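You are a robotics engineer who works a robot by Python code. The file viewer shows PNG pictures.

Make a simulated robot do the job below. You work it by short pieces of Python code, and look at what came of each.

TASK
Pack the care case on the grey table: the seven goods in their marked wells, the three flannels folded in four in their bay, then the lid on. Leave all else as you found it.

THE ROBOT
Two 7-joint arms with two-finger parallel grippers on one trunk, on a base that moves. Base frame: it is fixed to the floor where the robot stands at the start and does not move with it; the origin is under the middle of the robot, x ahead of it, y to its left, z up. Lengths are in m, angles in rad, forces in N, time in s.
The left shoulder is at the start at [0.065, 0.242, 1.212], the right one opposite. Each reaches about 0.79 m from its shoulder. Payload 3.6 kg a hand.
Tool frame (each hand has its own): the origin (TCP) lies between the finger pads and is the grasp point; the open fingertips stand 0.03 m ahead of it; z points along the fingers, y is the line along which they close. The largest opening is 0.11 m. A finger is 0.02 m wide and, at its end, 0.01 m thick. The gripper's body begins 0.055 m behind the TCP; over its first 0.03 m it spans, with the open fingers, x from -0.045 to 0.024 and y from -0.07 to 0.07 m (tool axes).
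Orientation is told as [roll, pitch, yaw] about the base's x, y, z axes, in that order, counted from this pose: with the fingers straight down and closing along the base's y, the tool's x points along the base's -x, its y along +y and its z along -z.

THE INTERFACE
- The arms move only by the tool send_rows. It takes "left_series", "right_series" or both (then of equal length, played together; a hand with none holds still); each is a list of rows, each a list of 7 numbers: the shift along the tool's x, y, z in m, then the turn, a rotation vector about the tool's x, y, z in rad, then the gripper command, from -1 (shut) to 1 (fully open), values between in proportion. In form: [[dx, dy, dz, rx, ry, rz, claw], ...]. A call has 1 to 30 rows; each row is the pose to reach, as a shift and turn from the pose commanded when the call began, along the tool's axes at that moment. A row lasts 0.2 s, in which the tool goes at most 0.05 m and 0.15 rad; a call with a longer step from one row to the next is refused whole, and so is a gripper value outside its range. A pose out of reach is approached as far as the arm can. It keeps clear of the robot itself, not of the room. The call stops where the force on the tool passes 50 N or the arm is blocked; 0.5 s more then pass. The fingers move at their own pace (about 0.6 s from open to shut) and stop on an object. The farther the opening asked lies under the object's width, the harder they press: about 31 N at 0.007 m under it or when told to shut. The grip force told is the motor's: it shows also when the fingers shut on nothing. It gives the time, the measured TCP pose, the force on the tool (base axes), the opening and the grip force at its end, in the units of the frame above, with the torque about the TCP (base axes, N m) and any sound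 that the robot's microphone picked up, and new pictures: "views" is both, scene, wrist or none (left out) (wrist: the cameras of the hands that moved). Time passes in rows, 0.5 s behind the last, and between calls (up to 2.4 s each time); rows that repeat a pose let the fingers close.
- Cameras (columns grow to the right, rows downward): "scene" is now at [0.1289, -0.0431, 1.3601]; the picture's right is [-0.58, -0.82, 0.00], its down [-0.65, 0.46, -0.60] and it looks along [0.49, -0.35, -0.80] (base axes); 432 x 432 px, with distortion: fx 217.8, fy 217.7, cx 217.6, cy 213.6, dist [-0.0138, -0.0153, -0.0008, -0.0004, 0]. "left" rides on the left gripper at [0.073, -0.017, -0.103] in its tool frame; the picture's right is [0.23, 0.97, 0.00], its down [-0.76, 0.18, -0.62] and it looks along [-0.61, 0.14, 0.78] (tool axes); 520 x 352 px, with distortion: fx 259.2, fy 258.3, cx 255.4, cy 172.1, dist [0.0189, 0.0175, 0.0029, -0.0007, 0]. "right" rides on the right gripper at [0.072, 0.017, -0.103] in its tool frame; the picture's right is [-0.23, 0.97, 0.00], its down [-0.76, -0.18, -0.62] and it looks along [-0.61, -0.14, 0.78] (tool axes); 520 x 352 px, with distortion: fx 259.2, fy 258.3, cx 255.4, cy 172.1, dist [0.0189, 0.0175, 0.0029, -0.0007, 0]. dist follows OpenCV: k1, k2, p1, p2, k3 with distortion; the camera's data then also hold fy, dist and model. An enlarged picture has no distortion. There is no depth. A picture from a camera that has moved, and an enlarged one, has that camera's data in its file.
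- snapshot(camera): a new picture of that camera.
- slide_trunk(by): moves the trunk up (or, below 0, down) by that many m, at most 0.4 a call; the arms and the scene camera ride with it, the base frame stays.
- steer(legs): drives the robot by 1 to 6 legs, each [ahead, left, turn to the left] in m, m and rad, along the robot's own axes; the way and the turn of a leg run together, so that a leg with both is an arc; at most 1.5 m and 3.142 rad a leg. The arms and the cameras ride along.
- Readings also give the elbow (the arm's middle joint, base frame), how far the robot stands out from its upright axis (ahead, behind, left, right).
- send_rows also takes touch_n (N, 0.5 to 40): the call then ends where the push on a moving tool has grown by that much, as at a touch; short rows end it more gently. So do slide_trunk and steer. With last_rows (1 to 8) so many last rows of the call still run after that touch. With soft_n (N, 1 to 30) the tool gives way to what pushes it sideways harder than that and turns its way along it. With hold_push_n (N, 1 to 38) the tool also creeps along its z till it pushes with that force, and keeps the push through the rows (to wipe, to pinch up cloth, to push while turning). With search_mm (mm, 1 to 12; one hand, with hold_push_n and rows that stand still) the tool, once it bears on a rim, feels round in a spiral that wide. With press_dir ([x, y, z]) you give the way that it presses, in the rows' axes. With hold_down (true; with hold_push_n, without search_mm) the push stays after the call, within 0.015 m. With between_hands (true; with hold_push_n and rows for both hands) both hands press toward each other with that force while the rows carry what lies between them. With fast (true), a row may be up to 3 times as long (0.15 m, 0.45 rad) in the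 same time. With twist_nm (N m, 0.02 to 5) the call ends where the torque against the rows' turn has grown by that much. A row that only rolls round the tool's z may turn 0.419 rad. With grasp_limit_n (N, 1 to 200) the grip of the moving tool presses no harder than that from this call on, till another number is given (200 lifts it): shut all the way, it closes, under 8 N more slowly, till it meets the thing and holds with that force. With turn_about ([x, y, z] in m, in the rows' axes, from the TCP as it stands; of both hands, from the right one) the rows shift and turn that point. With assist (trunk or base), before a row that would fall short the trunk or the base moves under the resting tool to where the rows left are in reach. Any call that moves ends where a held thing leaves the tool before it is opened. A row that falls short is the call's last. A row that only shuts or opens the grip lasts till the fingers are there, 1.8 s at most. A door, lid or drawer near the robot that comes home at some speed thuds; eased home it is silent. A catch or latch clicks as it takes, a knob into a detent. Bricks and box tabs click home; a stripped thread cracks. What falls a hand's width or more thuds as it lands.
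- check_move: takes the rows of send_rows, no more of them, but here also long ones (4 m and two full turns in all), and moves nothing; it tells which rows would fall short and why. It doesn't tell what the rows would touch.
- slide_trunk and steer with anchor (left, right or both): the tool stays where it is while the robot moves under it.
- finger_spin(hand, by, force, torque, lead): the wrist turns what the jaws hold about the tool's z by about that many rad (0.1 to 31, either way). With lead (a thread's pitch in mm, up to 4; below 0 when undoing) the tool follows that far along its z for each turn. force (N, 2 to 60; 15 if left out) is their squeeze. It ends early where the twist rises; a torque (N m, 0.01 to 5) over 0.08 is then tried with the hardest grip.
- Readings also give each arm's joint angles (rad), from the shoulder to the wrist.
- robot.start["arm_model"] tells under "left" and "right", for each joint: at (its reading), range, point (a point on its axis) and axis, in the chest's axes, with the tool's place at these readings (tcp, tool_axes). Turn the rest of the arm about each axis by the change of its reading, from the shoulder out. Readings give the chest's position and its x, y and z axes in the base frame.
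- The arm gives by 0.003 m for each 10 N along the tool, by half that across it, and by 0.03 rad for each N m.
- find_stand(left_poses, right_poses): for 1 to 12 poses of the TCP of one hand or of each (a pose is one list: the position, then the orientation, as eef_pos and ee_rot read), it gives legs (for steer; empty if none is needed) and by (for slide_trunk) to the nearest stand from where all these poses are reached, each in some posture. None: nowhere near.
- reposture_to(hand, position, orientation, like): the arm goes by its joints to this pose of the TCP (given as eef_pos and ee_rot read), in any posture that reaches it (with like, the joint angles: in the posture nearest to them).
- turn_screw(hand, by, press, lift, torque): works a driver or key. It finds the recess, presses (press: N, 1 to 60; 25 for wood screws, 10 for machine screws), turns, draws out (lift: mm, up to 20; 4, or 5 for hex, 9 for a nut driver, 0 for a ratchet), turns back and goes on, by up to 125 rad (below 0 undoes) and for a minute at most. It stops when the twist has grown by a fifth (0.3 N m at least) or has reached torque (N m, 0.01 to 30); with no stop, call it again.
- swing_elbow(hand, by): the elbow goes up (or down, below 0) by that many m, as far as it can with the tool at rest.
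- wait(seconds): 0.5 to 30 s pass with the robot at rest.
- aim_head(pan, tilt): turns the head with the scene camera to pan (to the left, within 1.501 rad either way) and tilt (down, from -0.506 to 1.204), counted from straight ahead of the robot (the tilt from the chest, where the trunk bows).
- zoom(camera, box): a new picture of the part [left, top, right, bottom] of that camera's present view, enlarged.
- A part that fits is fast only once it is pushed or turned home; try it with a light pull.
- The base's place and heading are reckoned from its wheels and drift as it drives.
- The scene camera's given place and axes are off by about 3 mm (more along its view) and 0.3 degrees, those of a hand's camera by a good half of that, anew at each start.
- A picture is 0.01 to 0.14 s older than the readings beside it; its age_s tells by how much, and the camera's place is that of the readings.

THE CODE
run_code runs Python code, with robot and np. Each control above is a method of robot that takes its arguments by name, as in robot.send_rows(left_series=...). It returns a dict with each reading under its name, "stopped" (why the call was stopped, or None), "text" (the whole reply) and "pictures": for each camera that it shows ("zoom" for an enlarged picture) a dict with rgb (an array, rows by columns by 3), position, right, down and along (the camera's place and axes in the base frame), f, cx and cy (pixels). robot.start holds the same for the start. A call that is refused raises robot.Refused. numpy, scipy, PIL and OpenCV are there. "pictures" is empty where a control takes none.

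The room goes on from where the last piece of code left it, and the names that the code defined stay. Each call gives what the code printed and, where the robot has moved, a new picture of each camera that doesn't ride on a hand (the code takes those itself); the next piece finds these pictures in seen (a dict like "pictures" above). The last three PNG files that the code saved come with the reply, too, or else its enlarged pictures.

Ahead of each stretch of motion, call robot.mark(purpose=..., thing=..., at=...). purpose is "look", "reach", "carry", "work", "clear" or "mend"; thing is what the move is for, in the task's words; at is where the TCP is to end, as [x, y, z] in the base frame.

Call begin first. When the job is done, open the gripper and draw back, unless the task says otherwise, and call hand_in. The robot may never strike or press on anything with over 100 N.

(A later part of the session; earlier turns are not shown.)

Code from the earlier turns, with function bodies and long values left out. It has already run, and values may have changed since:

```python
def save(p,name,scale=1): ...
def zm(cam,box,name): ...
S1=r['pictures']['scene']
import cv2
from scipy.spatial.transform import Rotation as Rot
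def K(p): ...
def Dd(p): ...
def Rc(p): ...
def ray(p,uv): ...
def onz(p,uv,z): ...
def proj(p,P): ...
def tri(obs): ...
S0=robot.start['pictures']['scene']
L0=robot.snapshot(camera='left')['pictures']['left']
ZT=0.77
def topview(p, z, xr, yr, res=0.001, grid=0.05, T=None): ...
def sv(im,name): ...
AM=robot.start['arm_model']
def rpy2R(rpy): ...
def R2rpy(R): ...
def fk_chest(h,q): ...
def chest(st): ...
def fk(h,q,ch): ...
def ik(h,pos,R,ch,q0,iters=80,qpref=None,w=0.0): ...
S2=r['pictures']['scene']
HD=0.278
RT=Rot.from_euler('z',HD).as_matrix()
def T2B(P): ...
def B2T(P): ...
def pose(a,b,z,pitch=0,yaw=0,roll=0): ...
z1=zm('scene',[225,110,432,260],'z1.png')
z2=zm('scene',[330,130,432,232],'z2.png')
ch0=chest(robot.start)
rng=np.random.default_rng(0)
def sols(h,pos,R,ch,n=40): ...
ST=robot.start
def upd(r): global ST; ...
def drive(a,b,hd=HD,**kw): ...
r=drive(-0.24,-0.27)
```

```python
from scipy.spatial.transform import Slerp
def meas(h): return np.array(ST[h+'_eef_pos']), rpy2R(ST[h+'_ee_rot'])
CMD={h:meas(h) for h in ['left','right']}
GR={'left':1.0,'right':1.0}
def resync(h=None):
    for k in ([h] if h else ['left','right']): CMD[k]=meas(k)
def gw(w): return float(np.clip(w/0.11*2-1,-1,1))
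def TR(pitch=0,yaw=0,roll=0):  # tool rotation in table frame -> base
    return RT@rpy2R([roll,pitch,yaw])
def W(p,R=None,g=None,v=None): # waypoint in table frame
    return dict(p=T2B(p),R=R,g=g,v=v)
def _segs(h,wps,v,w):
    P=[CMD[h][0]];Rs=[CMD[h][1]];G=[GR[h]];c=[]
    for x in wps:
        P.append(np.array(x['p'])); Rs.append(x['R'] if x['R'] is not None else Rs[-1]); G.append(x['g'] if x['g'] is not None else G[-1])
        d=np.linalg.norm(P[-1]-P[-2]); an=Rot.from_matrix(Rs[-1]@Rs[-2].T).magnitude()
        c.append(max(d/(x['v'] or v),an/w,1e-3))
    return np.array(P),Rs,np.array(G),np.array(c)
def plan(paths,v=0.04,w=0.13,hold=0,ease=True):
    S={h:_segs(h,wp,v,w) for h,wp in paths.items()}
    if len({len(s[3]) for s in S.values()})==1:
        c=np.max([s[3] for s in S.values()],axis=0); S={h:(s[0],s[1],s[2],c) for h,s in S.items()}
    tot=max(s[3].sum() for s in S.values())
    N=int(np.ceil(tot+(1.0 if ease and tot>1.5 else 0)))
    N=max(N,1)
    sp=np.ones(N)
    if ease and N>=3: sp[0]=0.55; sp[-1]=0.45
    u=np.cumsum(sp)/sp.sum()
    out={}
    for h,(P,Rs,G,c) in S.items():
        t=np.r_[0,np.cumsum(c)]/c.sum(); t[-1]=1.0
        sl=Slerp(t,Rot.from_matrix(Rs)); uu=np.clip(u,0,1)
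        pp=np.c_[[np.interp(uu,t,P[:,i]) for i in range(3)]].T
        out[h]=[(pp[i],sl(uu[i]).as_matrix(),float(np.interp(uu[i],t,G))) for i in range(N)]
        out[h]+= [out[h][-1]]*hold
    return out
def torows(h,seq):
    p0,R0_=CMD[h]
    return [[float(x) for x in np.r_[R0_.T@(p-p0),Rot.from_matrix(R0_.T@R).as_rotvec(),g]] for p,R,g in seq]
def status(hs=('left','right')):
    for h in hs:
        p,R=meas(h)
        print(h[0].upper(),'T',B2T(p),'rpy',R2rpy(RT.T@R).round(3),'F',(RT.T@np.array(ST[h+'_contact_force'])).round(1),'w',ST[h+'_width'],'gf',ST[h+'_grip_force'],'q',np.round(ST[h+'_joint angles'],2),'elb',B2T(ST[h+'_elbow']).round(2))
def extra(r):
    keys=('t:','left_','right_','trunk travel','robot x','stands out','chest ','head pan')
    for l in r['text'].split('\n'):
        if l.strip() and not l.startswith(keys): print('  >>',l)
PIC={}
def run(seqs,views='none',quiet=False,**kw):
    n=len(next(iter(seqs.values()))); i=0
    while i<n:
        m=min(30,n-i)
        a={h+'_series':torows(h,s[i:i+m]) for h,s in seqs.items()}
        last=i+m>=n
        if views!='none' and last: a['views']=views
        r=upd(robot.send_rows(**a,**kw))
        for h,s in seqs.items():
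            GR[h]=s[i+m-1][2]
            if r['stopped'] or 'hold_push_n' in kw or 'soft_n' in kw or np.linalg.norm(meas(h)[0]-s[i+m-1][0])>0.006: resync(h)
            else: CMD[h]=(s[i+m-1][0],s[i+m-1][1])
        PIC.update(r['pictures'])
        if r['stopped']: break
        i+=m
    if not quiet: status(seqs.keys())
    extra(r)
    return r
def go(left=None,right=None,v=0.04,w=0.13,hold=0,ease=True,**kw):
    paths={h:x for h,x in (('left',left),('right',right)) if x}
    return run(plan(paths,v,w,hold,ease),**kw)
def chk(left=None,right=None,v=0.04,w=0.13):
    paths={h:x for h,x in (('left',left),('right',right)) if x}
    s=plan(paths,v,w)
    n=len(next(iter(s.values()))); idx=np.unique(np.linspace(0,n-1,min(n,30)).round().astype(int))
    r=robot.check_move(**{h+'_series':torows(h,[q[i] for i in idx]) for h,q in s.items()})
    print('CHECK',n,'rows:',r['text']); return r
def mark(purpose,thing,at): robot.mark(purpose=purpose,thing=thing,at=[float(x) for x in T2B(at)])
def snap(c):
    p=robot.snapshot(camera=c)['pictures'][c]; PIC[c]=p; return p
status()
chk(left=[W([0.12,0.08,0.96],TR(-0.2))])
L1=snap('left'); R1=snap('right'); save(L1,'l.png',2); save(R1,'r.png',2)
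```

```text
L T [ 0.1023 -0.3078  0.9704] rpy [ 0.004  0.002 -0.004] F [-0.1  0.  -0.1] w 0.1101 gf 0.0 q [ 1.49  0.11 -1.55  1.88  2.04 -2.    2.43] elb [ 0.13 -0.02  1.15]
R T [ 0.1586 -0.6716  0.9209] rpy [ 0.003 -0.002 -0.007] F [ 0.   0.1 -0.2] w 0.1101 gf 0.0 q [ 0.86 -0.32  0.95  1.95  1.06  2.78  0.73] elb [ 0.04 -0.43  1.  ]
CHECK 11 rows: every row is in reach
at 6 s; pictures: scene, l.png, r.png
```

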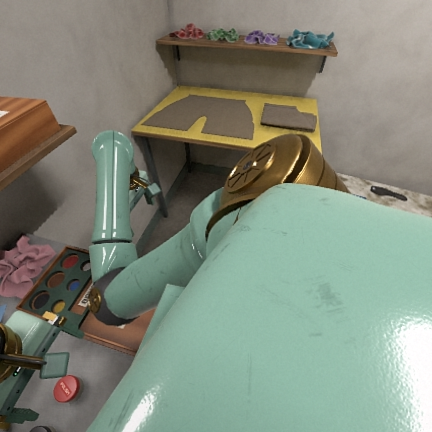

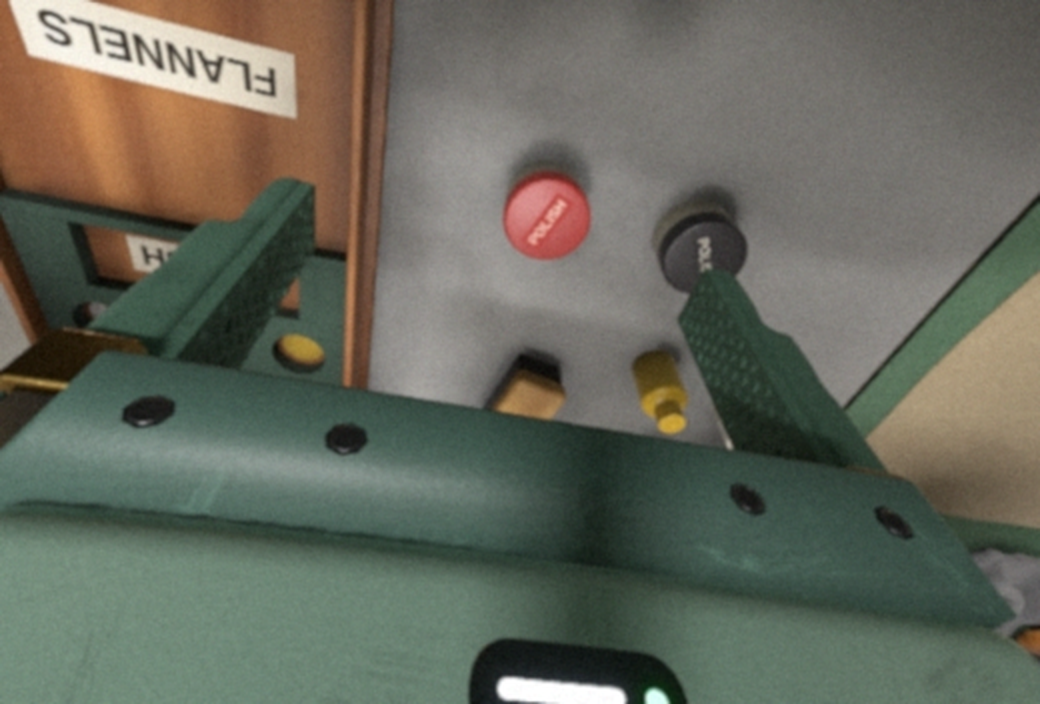

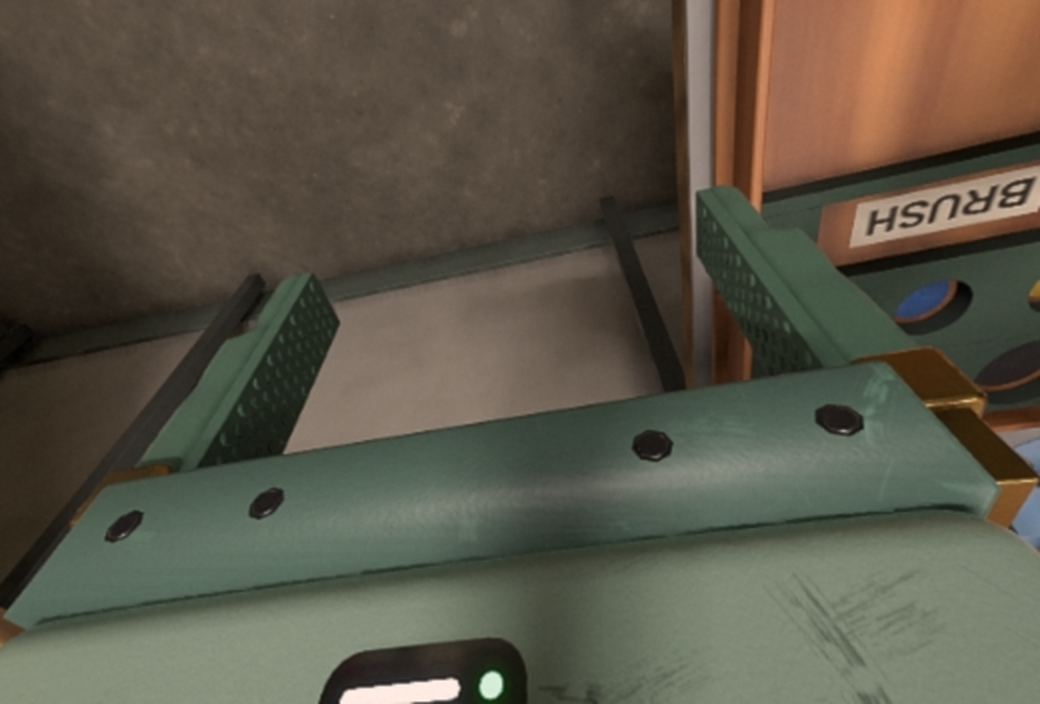

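```python
mark("look","the goods on the grey table (arms out of the view)",[0.12,0.08,0.96])
go(left=[W([0.12,0.08,0.96],TR(-0.2))])
tgt=T2B([0.12,-0.66,0.96]); Rr=TR(-0.2)
q,e=ik('right',tgt,Rr,chest(ST),[0.67,1.2,-0.78,2.3,1.53,-1.63,1.44]); print(q,e,B2T(fk('right',q,chest(ST))[2][3]))
mark("look","the case (right elbow out of the view)",[0.12,-0.66,0.96])
try:
    r=upd(robot.reposture_to(hand='right',position=[float(x) for x in tgt],orientation=[float(x) for x in R2rpy(Rr)],like=[float(x) for x in q])); extra(r)
except robot.Refused as ex: print('refused',ex)
resync(); status()
r=upd(robot.aim_head(pan=0.0,tilt=0.85))
S3=r['pictures']['scene']; save(S3,'s3.png',2); print(B2T(S3['position']))
```

```text
L T [0.1198 0.0802 0.9605] rpy [-0.    -0.201  0.003] F [ 0.2  0.  -0.2] w 0.1101 gf 0.0 q [ 1.2   1.47 -1.31  2.35  1.67 -1.57  1.38] elb [-0.12  0.28  1.19]
  >> left joints allow a turn about the tool's z of: [4.363, -1.571]
[ 0.5834  1.5826 -0.7131  2.2681  1.6922 -1.4458  1.1581] 1.4348013044293839e-05 [-0.1507 -0.8203  1.2081]
L T [0.1201 0.0799 0.9604] rpy [ 0.    -0.201  0.004] F [ 0.   0.  -0.1] w 0.1101 gf 0.0 q [ 1.14  1.47 -1.24  2.35  1.68 -1.58  1.39] elb [-0.12  0.28  1.19]
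R T [ 0.1201 -0.6596  0.9599] rpy [ 0.    -0.204  0.001] F [ 0.5 -0.2  0. ] w 0.1101 gf 0.0 q [ 0.52  1.59 -0.64  2.28  1.69 -1.44  1.16] elb [-0.15 -0.82  1.21]
[-0.0938 -0.2667  1.3644]
at 17 s; pictures: scene, s3.png
```

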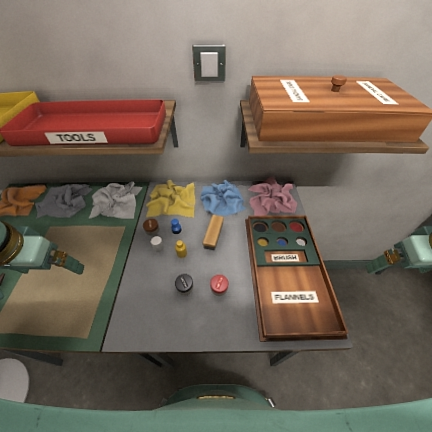

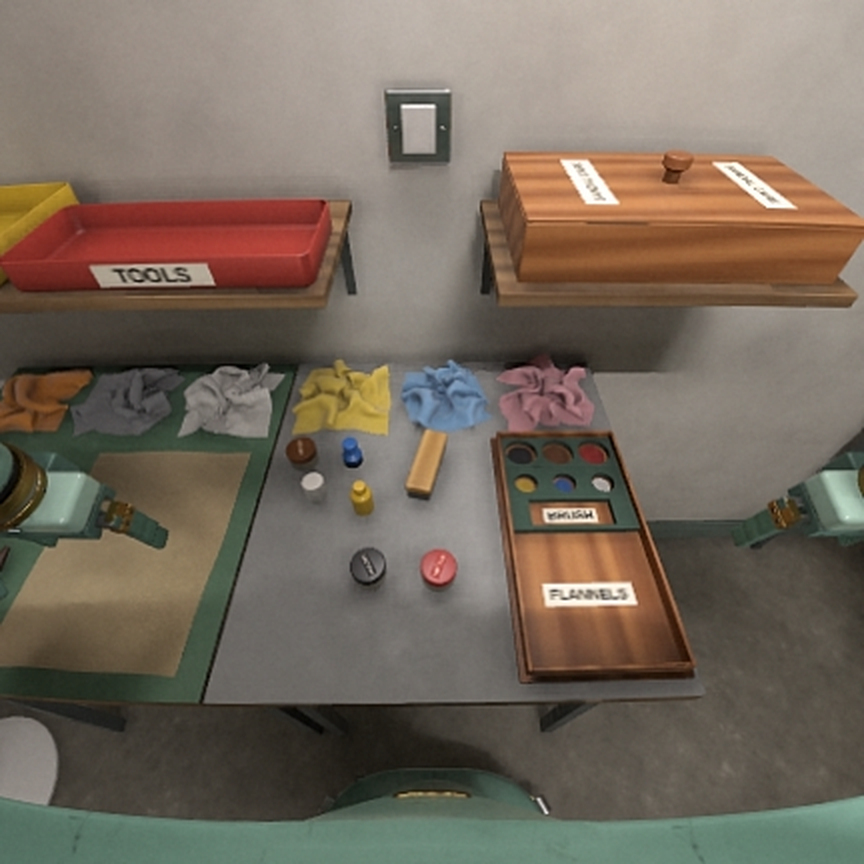

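```python
def zoomp(cam,box):
    return robot.zoom(camera=cam,box=[int(b) for b in box])['pictures']['zoom']
def hires(box,cam='scene',tile=100,scale=None):
    # stitched undistorted picture of the part box of the camera's view
    l,t,r_,b=box
    nx=int(np.ceil((r_-l)/(tile*0.9))); ny=int(np.ceil((b-t)/(tile*0.9)))
    tiles=[]
    xs=np.linspace(l,r_-tile,nx) if nx>1 else [max(0,(l+r_-tile)/2)]
    ys=np.linspace(t,b-tile,ny) if ny>1 else [max(0,(t+b-tile)/2)]
    for y in ys:
        for x in xs:
            x0=int(round(x)); y0=int(round(y))
            tiles.append(zoomp(cam,[x0,y0,x0+tile,y0+tile]))
    f=np.mean([p['f'] for p in tiles])
    lo=np.min([[-p['cx']/p['f'],-p['cy']/p['f']] for p in tiles],axis=0)
    hi=np.max([[(p['rgb'].shape[1]-1-p['cx'])/p['f'],(p['rgb'].shape[0]-1-p['cy'])/p['f']] for p in tiles],axis=0)
    Wd,Ht=((hi-lo)*f).astype(int)+1
    cx,cy=-lo*f
    acc=np.zeros((Ht,Wd,3)); ws=np.zeros((Ht,Wd))
    for p in tiles:
        s=f/p['f']; M=np.array([[s,0,cx-s*p['cx']],[0,s,cy-s*p['cy']]])
        h_,w_=p['rgb'].shape[:2]
        wt=np.outer(np.minimum(np.arange(h_)+1,h_-np.arange(h_)),np.minimum(np.arange(w_)+1,w_-np.arange(w_))).astype(np.float32)
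        im=cv2.warpAffine(p['rgb'].astype(np.float32),M,(Wd,Ht),flags=cv2.INTER_CUBIC,borderMode=cv2.BORDER_REPLICATE); wt=cv2.warpAffine(wt,M,(Wd,Ht))
        acc+=im*wt[...,None]; ws+=wt
    p=dict(tiles[0]); p.update(rgb=np.clip(acc/np.maximum(ws,1e-6)[...,None],0,255).astype(np.uint8),f=f,cx=cx,cy=cy)
    return p
H3=hires([95,165,355,355],tile=72)
print(H3['rgb'].shape); save(H3,'h3.png')
def tv(p,z,ar,br,res=0.001,grid=0.05): return topview(p,z,ar,br,res,grid,T=T2B)
sv(tv(H3,ZT,(-0.03,0.7),(-0.65,0.05),0.0006),'t3.png')
```

```text
(1146, 1570, 3)
at 17 s; pictures: h3.png, t3.png
```

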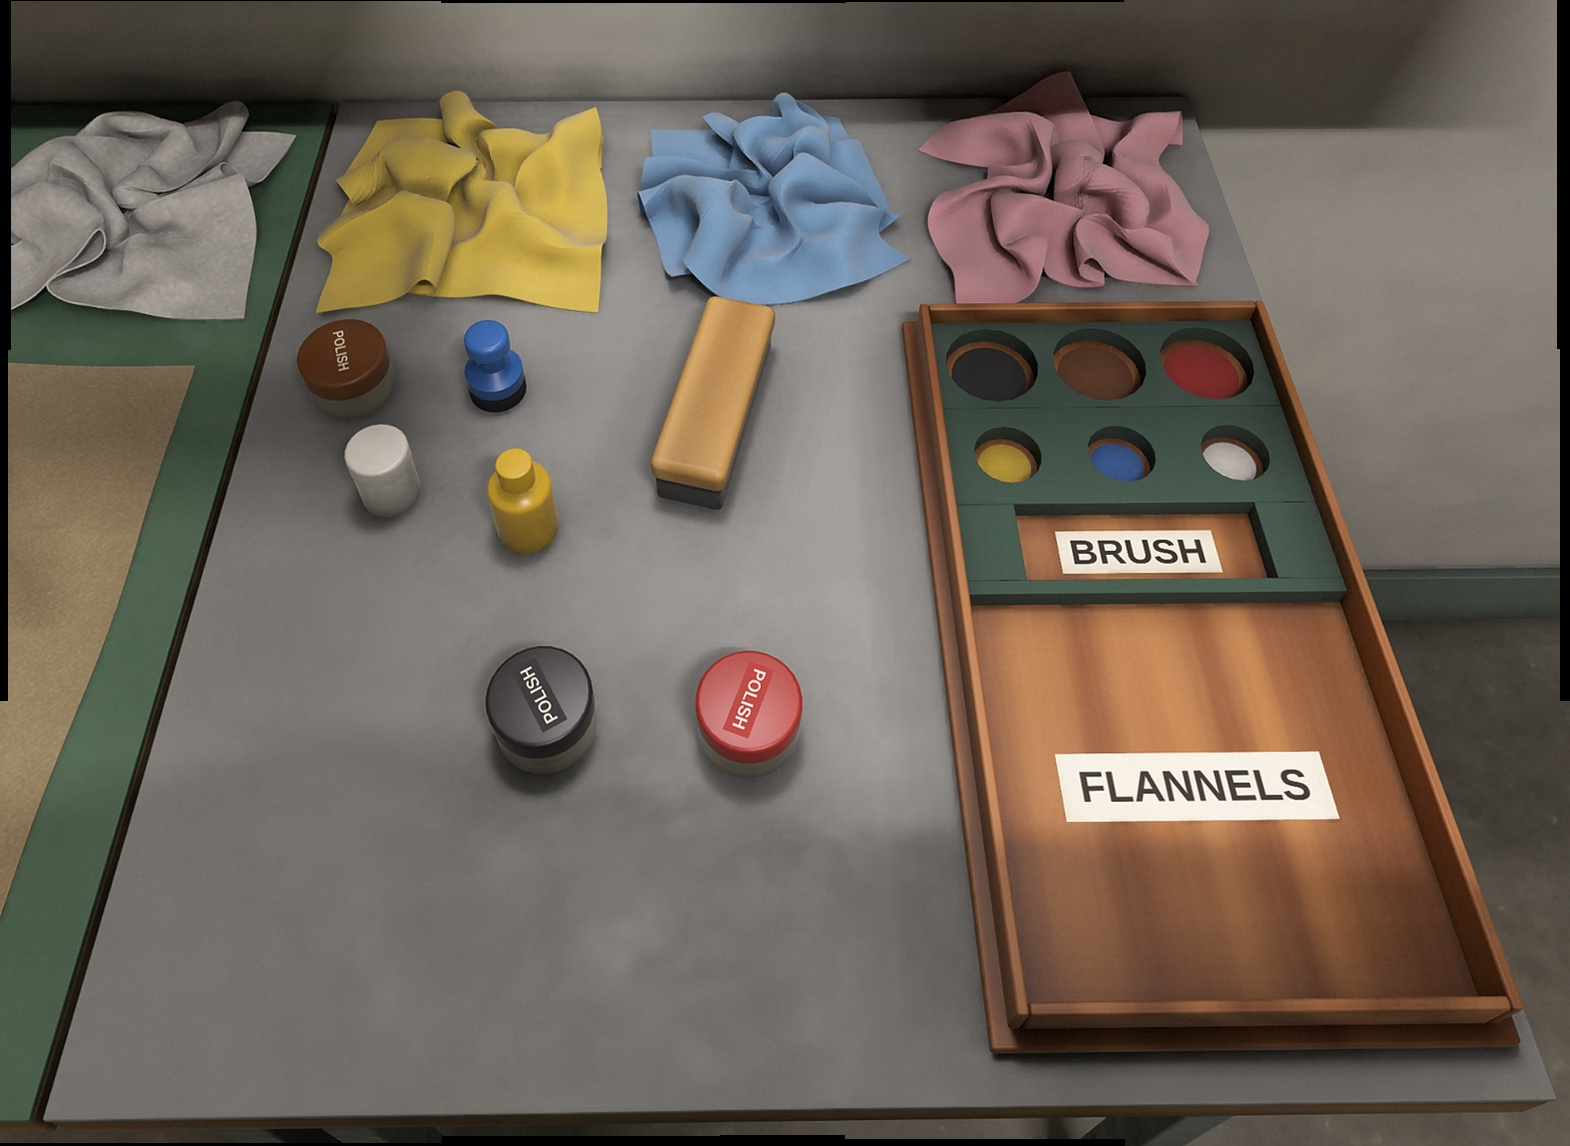

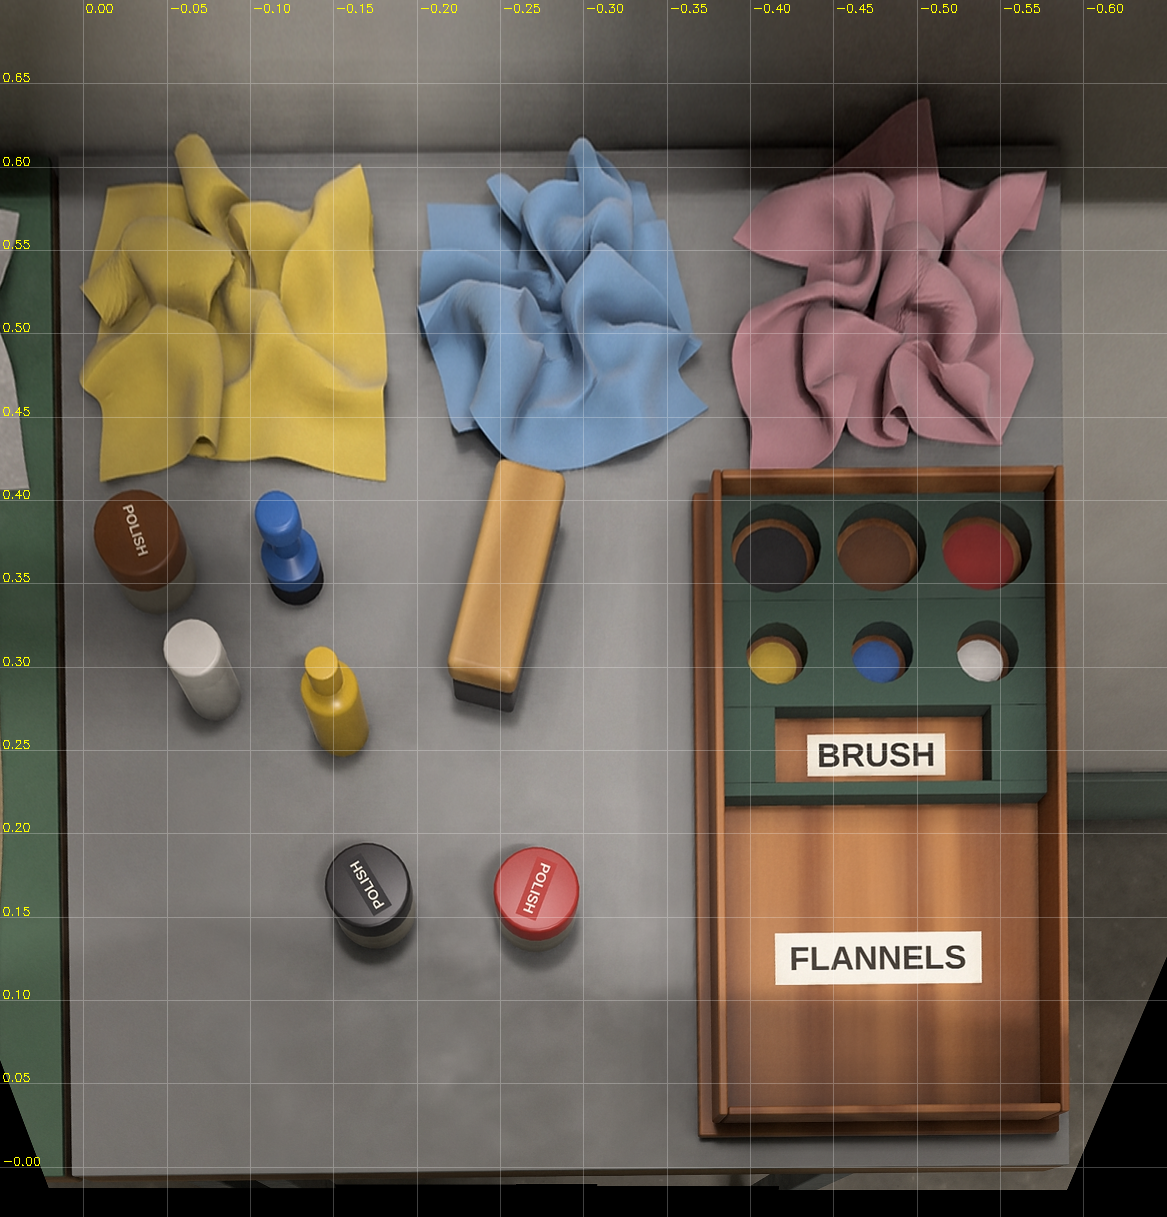

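```python
def tT(obs):
    X,e=tri(obs); return B2T(X),e
print('red top',tT([(H3,(749,701)),(L1,(547/2,217/2)),(L0,(327/2,343/2))]))
print('black top',tT([(H3,(539,696)),(L1,(702/2,252/2)),(L0,(471/2,342/2))]))
print('yellow top',tT([(H3,(514,464)),(L1,(671/2,421/2))]))
print('label FL corner',tT([(H3,(1067,821)),(L1,(294/2,55/2))]),tT([(H3,(1055,755)),(L1,(297/2,117/2))]))
print('brush label',tT([(H3,(1222,571)),(R1,(856/2,205/2))]),tT([(H3,(1210,531)),(R1,(849/2,248/2))]))
print('insert corner',tT([(H3,(1278,577)),(R1,(820/2,207/2))]))
HL=hires([228,62,432,165],tile=72); save(HL,'hl.png')
print('knob',tT([(S0,(269/2,55/2)),(S1,(828/2,212/2)),(S3,(678/2,159/2))]))
print('shelf corner',tT([(S0,(222/2,211/2)),(S1,(686/2,324/2)),(S3,(497/2,295/2))]))
print('shelf corner r',tT([(S0,(433/2,114/2)),(S2,(42/2,222/2)),(S3,(858/2,295/2))]))
print('left shelf corner',tT([(S0,(64/2,298/2)),(S1,(531/2,323/2)),(S3,(327/2,297/2))]))
```

```text
red top (array([ 0.1438, -0.276 ,  0.8132]), [0.0054, 0.0023, 0.0034])
black top (array([ 0.1474, -0.1835,  0.8115]), [0.0066, 0.0034, 0.0036])
yellow top (array([ 0.2684, -0.1539,  0.821 ]), [0.0006, 0.0006])
label FL corner (array([ 0.0906, -0.4018,  0.8265]), [0.0007, 0.0007]) (array([ 0.1073, -0.3943,  0.8519]), [0.0002, 0.0002])
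brush label (array([ 0.2304, -0.5131,  0.7786]), [0.0006, 0.0006]) (array([ 0.2543, -0.5128,  0.7786]), [0.0, 0.0])
insert corner (array([ 0.2209, -0.5355,  0.7896]), [0.0006, 0.0006])
knob (array([ 0.4473, -0.5384,  1.2049]), [0.0016, 0.0014, 0.0018])
shelf corner (array([ 0.3171, -0.3334,  1.1104]), [0.0036, 0.0028, 0.0009])
shelf corner r (array([ 0.3394, -0.7576,  1.1006]), [0.0024, 0.0041, 0.0029])
left shelf corner (array([ 0.332 , -0.1478,  1.0973]), [0.0035, 0.0024, 0.0012])
at 17 s; pictures: hl.png
```

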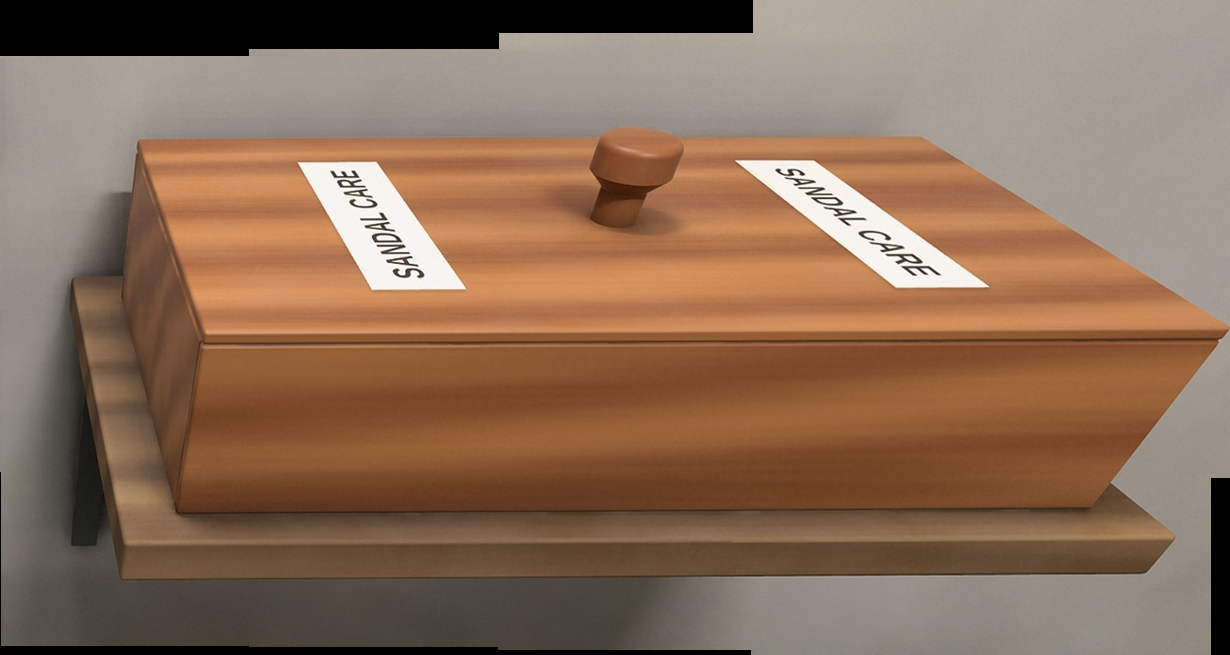

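```python
from scipy.optimize import minimize, least_squares
from scipy.ndimage import map_coordinates, gaussian_filter
def circ(a,b,z,r,t0=0,t1=2*np.pi,n=90):
    t=np.linspace(t0,t1,n); return T2B(np.c_[a+r*np.cos(t),b+r*np.sin(t),np.full(n,z)])
def samp(img,uv): return np.stack([map_coordinates(img[...,c],[uv[:,1],uv[:,0]],order=1,mode='nearest') for c in range(3)],-1)
def fitcirc(p,z,a,b,r,t0=0,t1=2*np.pi,d=0.0006,rfix=False,rng_=0.003,sig=1.0):
    img=gaussian_filter(p['rgb'].astype(np.float32),(sig,sig,0))
    def sc(x):
        rr=r if rfix else x[2]
        i=samp(img,proj(p,circ(x[0],x[1],z,rr-d,t0,t1))); o=samp(img,proj(p,circ(x[0],x[1],z,rr+d,t0,t1)))
        return -np.mean(np.sqrt(np.linalg.norm(i-o,axis=1)+1e-3))
    best=None
    g=np.linspace(-rng_,rng_,7)
    c=sorted([(sc([a+da,b+db,r+dr]),a+da,b+db,r+dr) for da in g for db in g for dr in ([0] if rfix else [-0.001,0,0.001])])
    for c0 in c[:3]:
        x0=np.array(c0[1:]); res=minimize(sc,x0,method='Nelder-Mead',options=dict(initial_simplex=np.vstack([x0,x0+0.0005*np.eye(3)]),xatol=2e-5,fatol=1e-4))
        if best is None or res.fun<best.fun: best=res
    x=best.x.copy()
    if rfix: x[2]=r
    return x
def draw(im,p,P,col=(0,255,0),s=1,off=(0,0)):
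    uv=(proj(p,P)-off+0.5)*s-0.5
    cv2.polylines(im,[np.round(uv*16).astype(np.int32)],False,col,1,cv2.LINE_AA,4)
def crop(p,box,s):
    l,t,r_,b=box; return cv2.resize(np.ascontiguousarray(p['rgb'][t:b,l:r_]),None,fx=s,fy=s,interpolation=cv2.INTER_CUBIC)
def oT(p,uv,z): return B2T(onz(p,uv,z))
# goods: top pixel, top radius, height guess ; bottom radius
G0={'red':((749,701),0.0235,0.812,0.0225),'black':((539,696),0.0235,0.812,0.0225),'brown':((343,353),0.0235,0.812,0.0225),
    'white':((378,450),0.015,0.822,0.015),'yellow':((514,464),0.0085,0.825,0.015),'blue':((487,337),0.011,0.82,0.015)}
box=(280,290,830,800); im=crop(H3,box,2)
for k,(uv,r,z,rb) in G0.items():
    c=oT(H3,uv,z); x=fitcirc(H3,z,c[0],c[1],r,t0=-np.pi/2-0.3,t1=np.pi/2+0.3)
    xb=fitcirc(H3,ZT+0.001,x[0],x[1],rb,t0=np.pi/2,t1=3*np.pi/2,rng_=0.004)
    print(k,x,xb)
    draw(im,H3,circ(x[0],x[1],z,x[2]),(0,255,0),2,box[:2]); draw(im,H3,circ(xb[0],xb[1],ZT+0.001,xb[2]),(255,0,255),2,box[:2])
sv(im,'g.png')
box=(890,280,1390,630); im=crop(H3,box,2.5)
WZ=0.790
W0={'black':((991,365),0.026),'brown':((1099,364),0.026),'red':((1206,363),0.026),'yellow':((1007,454),0.018),'blue':((1121,453),0.018),'white':((1235,451),0.018)}
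WELL={}
for k,(uv,r) in W0.items():
    c=oT(H3,uv,WZ); x=fitcirc(H3,WZ,c[0],c[1],r); print('well',k,x); WELL[k]=x
    draw(im,H3,circ(x[0],x[1],WZ,x[2]),(0,255,0),2.5,box[:2]); draw(im,H3,circ(x[0],x[1],0.778,x[2],-1.5,1.5),(255,0,255),2.5,box[:2])
sv(im,'w.png')
print(oT(H3,[(1014,505),(1257,503),(1278,577),(1028,579)],WZ))
print(oT(H3,[(653,467),(724,476),(775,311),(711,297)],0.805), oT(H3,[(659,498),(721,508)],ZT))
```

```text
red [ 0.1479 -0.2712  0.0239] [ 0.1513 -0.267   0.0215]
black [ 0.1503 -0.1771  0.0239] [ 0.1455 -0.1746  0.0245]
brown [ 0.3471 -0.0482  0.0239] [ 0.3206 -0.0514  0.    ]
white [ 0.2761 -0.0827  0.0157] [ 0.2796 -0.0795  0.0154]
yellow [ 0.2658 -0.154   0.0089] [ 0.2624 -0.1552  0.0164]
blue [ 0.3515 -0.1284  0.0121] [ 0.3527 -0.1279  0.0164]
well black [ 0.3559 -0.4103  0.0258]
well brown [ 0.3566 -0.4715  0.0259]
well red [ 0.3573 -0.5326  0.0259]
well yellow [ 0.2949 -0.411   0.0178]
well blue [ 0.2955 -0.472   0.0178]
well white [ 0.2961 -0.5332  0.0178]
[[ 0.263  -0.4099  0.79  ]
 [ 0.2642 -0.5365  0.79  ]
 [ 0.2213 -0.5355  0.79  ]
 [ 0.2203 -0.4108  0.79  ]]
[[ 0.2766 -0.2225  0.805 ]
 [ 0.2711 -0.2593  0.805 ]
 [ 0.3826 -0.2877  0.805 ]
 [ 0.3933 -0.2509  0.805 ]] [[ 0.2799 -0.2239  0.77  ]
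 [ 0.2736 -0.2574  0.77  ]]
at 17 s; pictures: g.png, w.png
```

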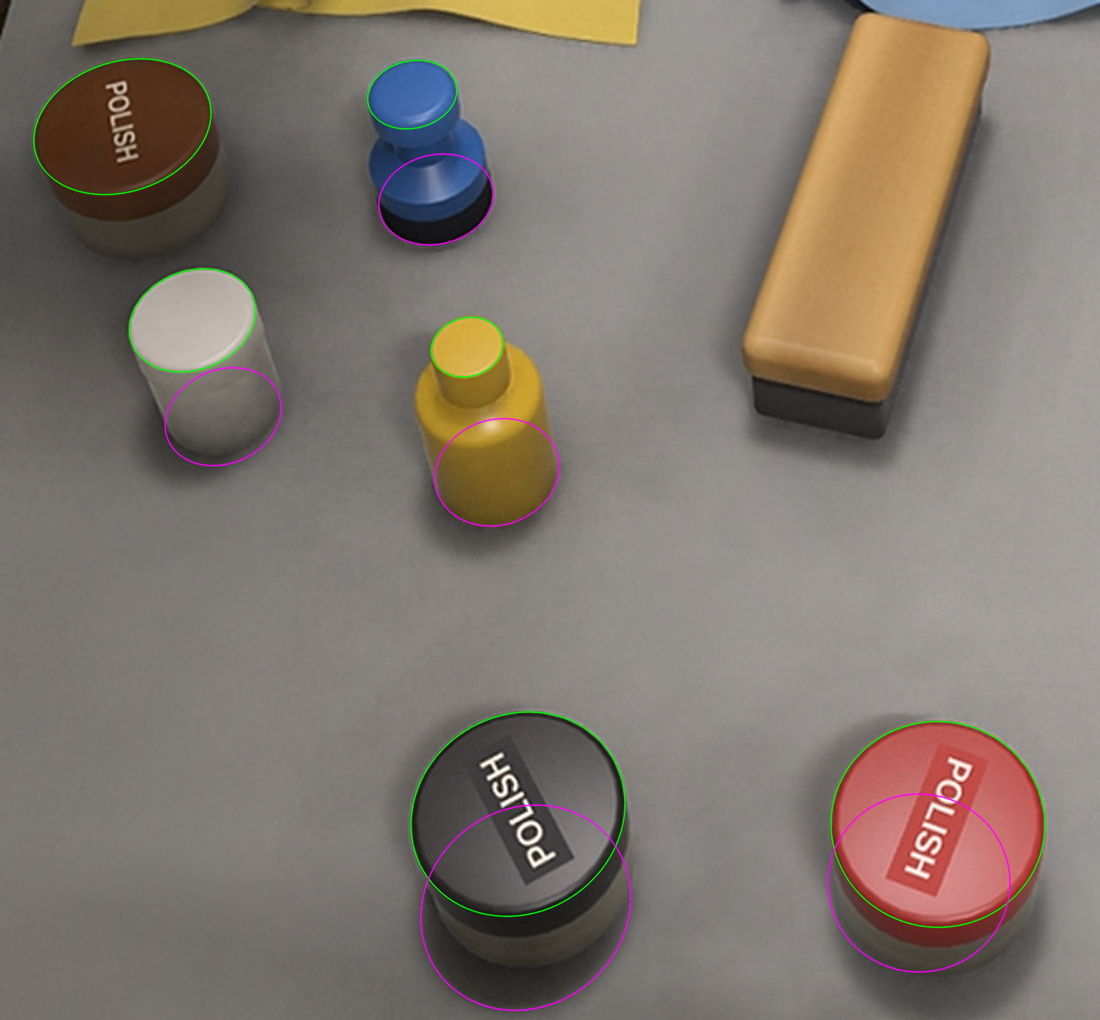

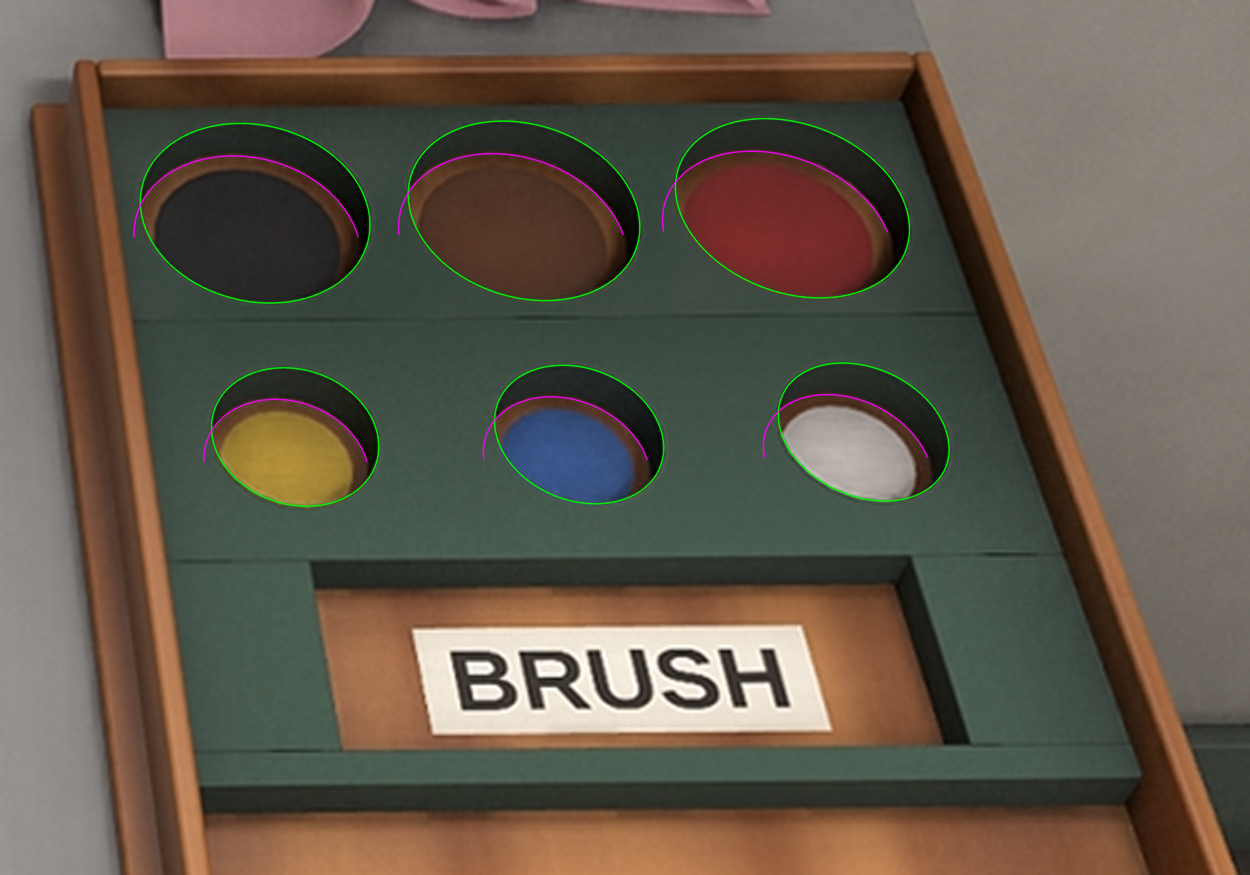

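```python
def height_from(p,uv_top,uv_bot):
    # vertical edge: bottom on known plane
    pass
def solve_h(p,ctop,ztop,uvb,rb):
    # ctop: fitted top centre at ztop; slide along the ray until the bottom circle passes uvb
    o=B2T(p['position']); d=np.r_[ctop[:2],ztop]-o; Pb=oT(p,uvb,ZT)
    zs=np.arange(0.79,0.85,0.0002); C=o+d[None]*((zs-o[2])/d[2])[:,None]
    e=np.abs(np.linalg.norm(C[:,:2]-Pb[:2],axis=1)-rb)+ (C[:,0]<Pb[0])*1
    i=e.argmin(); return C[i]
print('black',solve_h(H3,[0.1503,-0.1771],0.812,(544,773.5),0.022))
print('red',solve_h(H3,[0.1479,-0.2712],0.812,(749,776),0.022))
print('brown',solve_h(H3,[0.3471,-0.0482],0.812,(350,418.5),0.022))
print('white',solve_h(H3,[0.2761,-0.0827],0.822,(390,517),0.015))
print('yellow',solve_h(H3,[0.2658,-0.154],0.825,(527,552.5),0.015))
print('blue',solve_h(H3,[0.3515,-0.1284],0.82,(496,412),0.015))
Pb=oT(H3,(932,323),0.79)
for z in [0.8,0.803,0.806]: print(Pb,oT(H3,(930,307),z))
for name,kw in [('brown',dict(right=[W([0.35,-0.05,0.83],TR(-0.5,0.8))])),('yel',dict(left=[W([0.45,-0.02,0.79],TR(-0.5,0.0))])),('pink',dict(right=[W([0.50,-0.48,0.80],TR(-0.5,0.0))]))]:
    print(name); chk(**kw)
```

```text
black [ 0.153  -0.1761  0.8058]
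red [ 0.1518 -0.2713  0.803 ]
brown [ 0.3544 -0.0446  0.8028]
white [ 0.2831 -0.0792  0.8118]
yellow [ 0.2617 -0.1553  0.8312]
blue [ 0.352  -0.1282  0.8194]
[ 0.3862 -0.3796  0.79  ] [ 0.3899 -0.3777  0.8   ]
[ 0.3862 -0.3796  0.79  ] [ 0.3873 -0.3771  0.803 ]
[ 0.3862 -0.3796  0.79  ] [ 0.3848 -0.3765  0.806 ]
brown
CHECK 18 rows: right hand would fall short: row 17, 18 (row 17: joint 2 at its end (1 is at the shoulder); short by 0.039 m and 0.052 rad; the last pose is in reach with the trunk moved by -0.2 m; with assist the robot looks for a place from which the rows are in reach)
yel
CHECK 11 rows: every row is in reach
pink
CHECK 13 rows: right hand would fall short: row 12, 13 (row 12: the arm is stretched; short by 0.022 m and 0.017 rad; the last pose is in reach with the trunk moved by -0.15 m; with assist the robot looks for a place from which the rows are in reach)
at 17 s; pictures: scene
```

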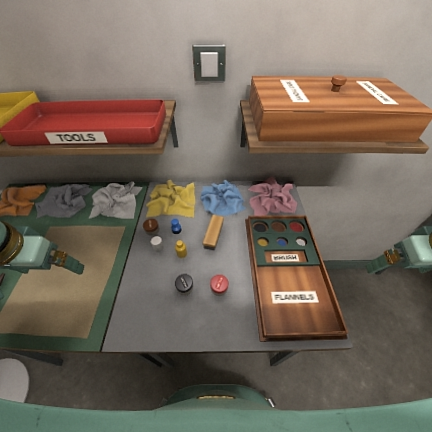

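```python
z=zoomp('scene',[120,330,300,432]); save(z,'z1.png',2)
print(oT(S3,[(345/2,730/2),(322/2,730/2),(548/2,728/2)],0.0))
for zz in [0.1,0.25,0.4]: print(zz,oT(S3,[(430/2,768/2),(320/2,812/2),(545/2,812/2)],zz))
print(B2T(np.r_[ST['robot x, y, heading'][:2],0]),B2T(ST['chest position']))
def reach(h,p,R,da=0,db=0,q0=[0.8,0.8,-0.9,1.8,1.7,-1.6,1.4]):
    c,C=chest(ST); ch=(c+RT@np.array([da,db,0]),C)
    q,e=ik(h,T2B(p),R,ch,q0,qpref=q0,w=0.1)
    pts=B2T(fk(h,q,ch)[2])
    print(h,p,'err %.4f'%e,q.round(2),'elb',pts[3].round(2),'wr',pts[5].round(2)); return q
for da,db in [(0.03,0.085)]:
    reach('right',[0.354,-0.045,0.82],TR(-0.5,0.7),da,db)
    reach('right',[0.354,-0.045,0.88],TR(-0.5,0.7),da,db)
    reach('right',[0.357,-0.533,0.83],TR(-0.5,0.7),da,db)
    reach('right',[0.357,-0.533,0.83],TR(-0.5,-0.7),da,db)
    reach('right',[0.335,-0.255,0.82],TR(-0.0,-0.25),da,db)
    reach('right',[0.242,-0.473,0.82],TR(-0.0,1.57),da,db)
    reach('right',[0.242,-0.473,0.82],TR(-0.0,-1.57),da,db)
    reach('right',[0.48,-0.5,0.80],TR(-0.5,0),da,db)
    reach('right',[0.03,-0.32,0.80],TR(0,0),da,db)
    reach('right',[0.03,-0.18,0.80],TR(0,0),da,db)
    reach('right',[0.46,-0.55,1.19],TR(-0.7,0),da,db)
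```

```text
[[ 0.0536 -0.0317  0.    ]
 [ 0.0531  0.0284  0.    ]
 [ 0.0571 -0.5621  0.    ]]
0.1 [[-0.0315 -0.2549  0.1   ]
 [-0.1135 -0.0129  0.1   ]
 [-0.1138 -0.5093  0.1   ]]
0.25 [[-0.0389 -0.2563  0.25  ]
 [-0.1112 -0.043   0.25  ]
 [-0.1114 -0.4805  0.25  ]]
0.4 [[-0.0463 -0.2577  0.4   ]
 [-0.1088 -0.0731  0.4   ]
 [-0.109  -0.4517  0.4   ]]
[-0.2389 -0.2614  0.    ] [-0.1951 -0.2667  1.2127]
right [0.354, -0.045, 0.82] err 0.0000 [ 1.12 -0.24 -1.35  0.73  1.06 -1.07  0.62] elb [ 0.11 -0.32  1.06] wr [ 0.28 -0.1   0.99]
right [0.354, -0.045, 0.88] err 0.0000 [ 1.18 -0.18 -1.29  0.95  1.12 -1.28  0.76] elb [ 0.12 -0.34  1.07] wr [ 0.28 -0.1   1.05]
right [0.357, -0.533, 0.83] err 0.0000 [ 0.76  0.82 -0.73  1.31  1.57 -1.21 -0.2 ] elb [ 0.   -0.64  1.04] wr [ 0.29 -0.59  1.  ]
right [0.357, -0.533, 0.83] err 0.0000 [ 0.87  0.72 -0.98  1.46  0.98 -1.63  1.84] elb [ 0.04 -0.61  1.04] wr [ 0.29 -0.47  1.  ]
right [0.335, -0.255, 0.82] err 0.0001 [ 1.09  0.15 -1.15  1.06  1.49 -1.84  1.63] elb [ 0.12 -0.44  1.04] wr [ 0.33 -0.26  1.01]
right [0.242, -0.473, 0.82] err 0.0000 [ 0.82  0.85 -1.01  1.7   1.58 -1.8  -0.29] elb [ 0.01 -0.64  1.05] wr [ 0.24 -0.47  1.01]
right [0.242, -0.473, 0.82] err 0.0001 [ 0.83  0.85 -1.02  1.7   1.58 -1.79  2.85] elb [ 0.01 -0.64  1.05] wr [ 0.24 -0.47  1.01]
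right [0.48, -0.5, 0.8] err 0.0000 [ 1.15  0.37 -1.11  0.56  1.24 -0.9   0.43] elb [ 0.12 -0.51  1.07] wr [ 0.39 -0.5   0.97]
right [0.03, -0.32, 0.8] err 0.0001 [ 0.54  0.69 -1.29  2.29  1.3  -2.1   2.11] elb [-0.04 -0.6   0.98] wr [ 0.03 -0.32  0.99]
right [0.03, -0.18, 0.8] err 0.0000 [ 0.71  0.23 -1.49  2.01  1.41 -2.23  2.42] elb [ 0.03 -0.47  0.95] wr [ 0.03 -0.18  0.99]
right [0.46, -0.55, 1.19] err 0.0001 [ 1.52  0.73 -0.79  1.29  1.52 -1.8   0.88] elb [ 0.1  -0.62  1.19] wr [ 0.34 -0.55  1.34]
at 17 s; pictures: z1.png
```

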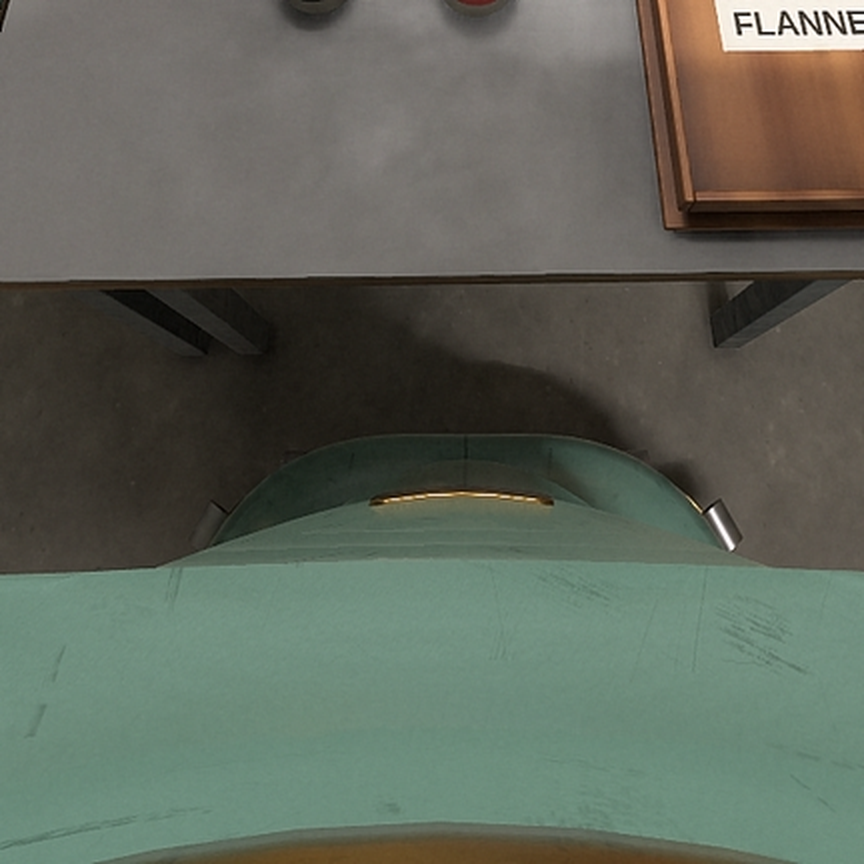

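```python
mark("reach","the stand that reaches all goods and wells",[0.15,-0.58,0.96])
x,y,h=ST['robot x, y, heading']
r=upd(robot.steer(legs=[[0.03,0.08,0.0]])); extra(r); resync(); status()
print(ST['robot x, y, heading'],B2T(ST['chest position']))
H4=hires([115,160,385,350],tile=72); save(H4,'h4.png')
sv(tv(H4,ZT,(-0.03,0.7),(-0.65,0.05),0.0007),'t4.png')
```

```text
L T [0.1499 0.1623 0.9598] rpy [ 0.    -0.201  0.006] F [0.  0.1 0. ] w 0.1101 gf 0.1 q [ 1.14  1.47 -1.24  2.35  1.68 -1.58  1.39] elb [-0.09  0.36  1.19]
R T [ 0.1513 -0.5774  0.9599] rpy [-0.002 -0.204  0.001] F [ 0.8  0.1 -0.1] w 0.1101 gf 0.0 q [ 0.52  1.59 -0.64  2.28  1.69 -1.44  1.16] elb [-0.12 -0.74  1.21]
[0.1341, -0.131, 0.277] [-0.1648 -0.1848  1.2126]
at 18 s; pictures: scene, h4.png, t4.png
```

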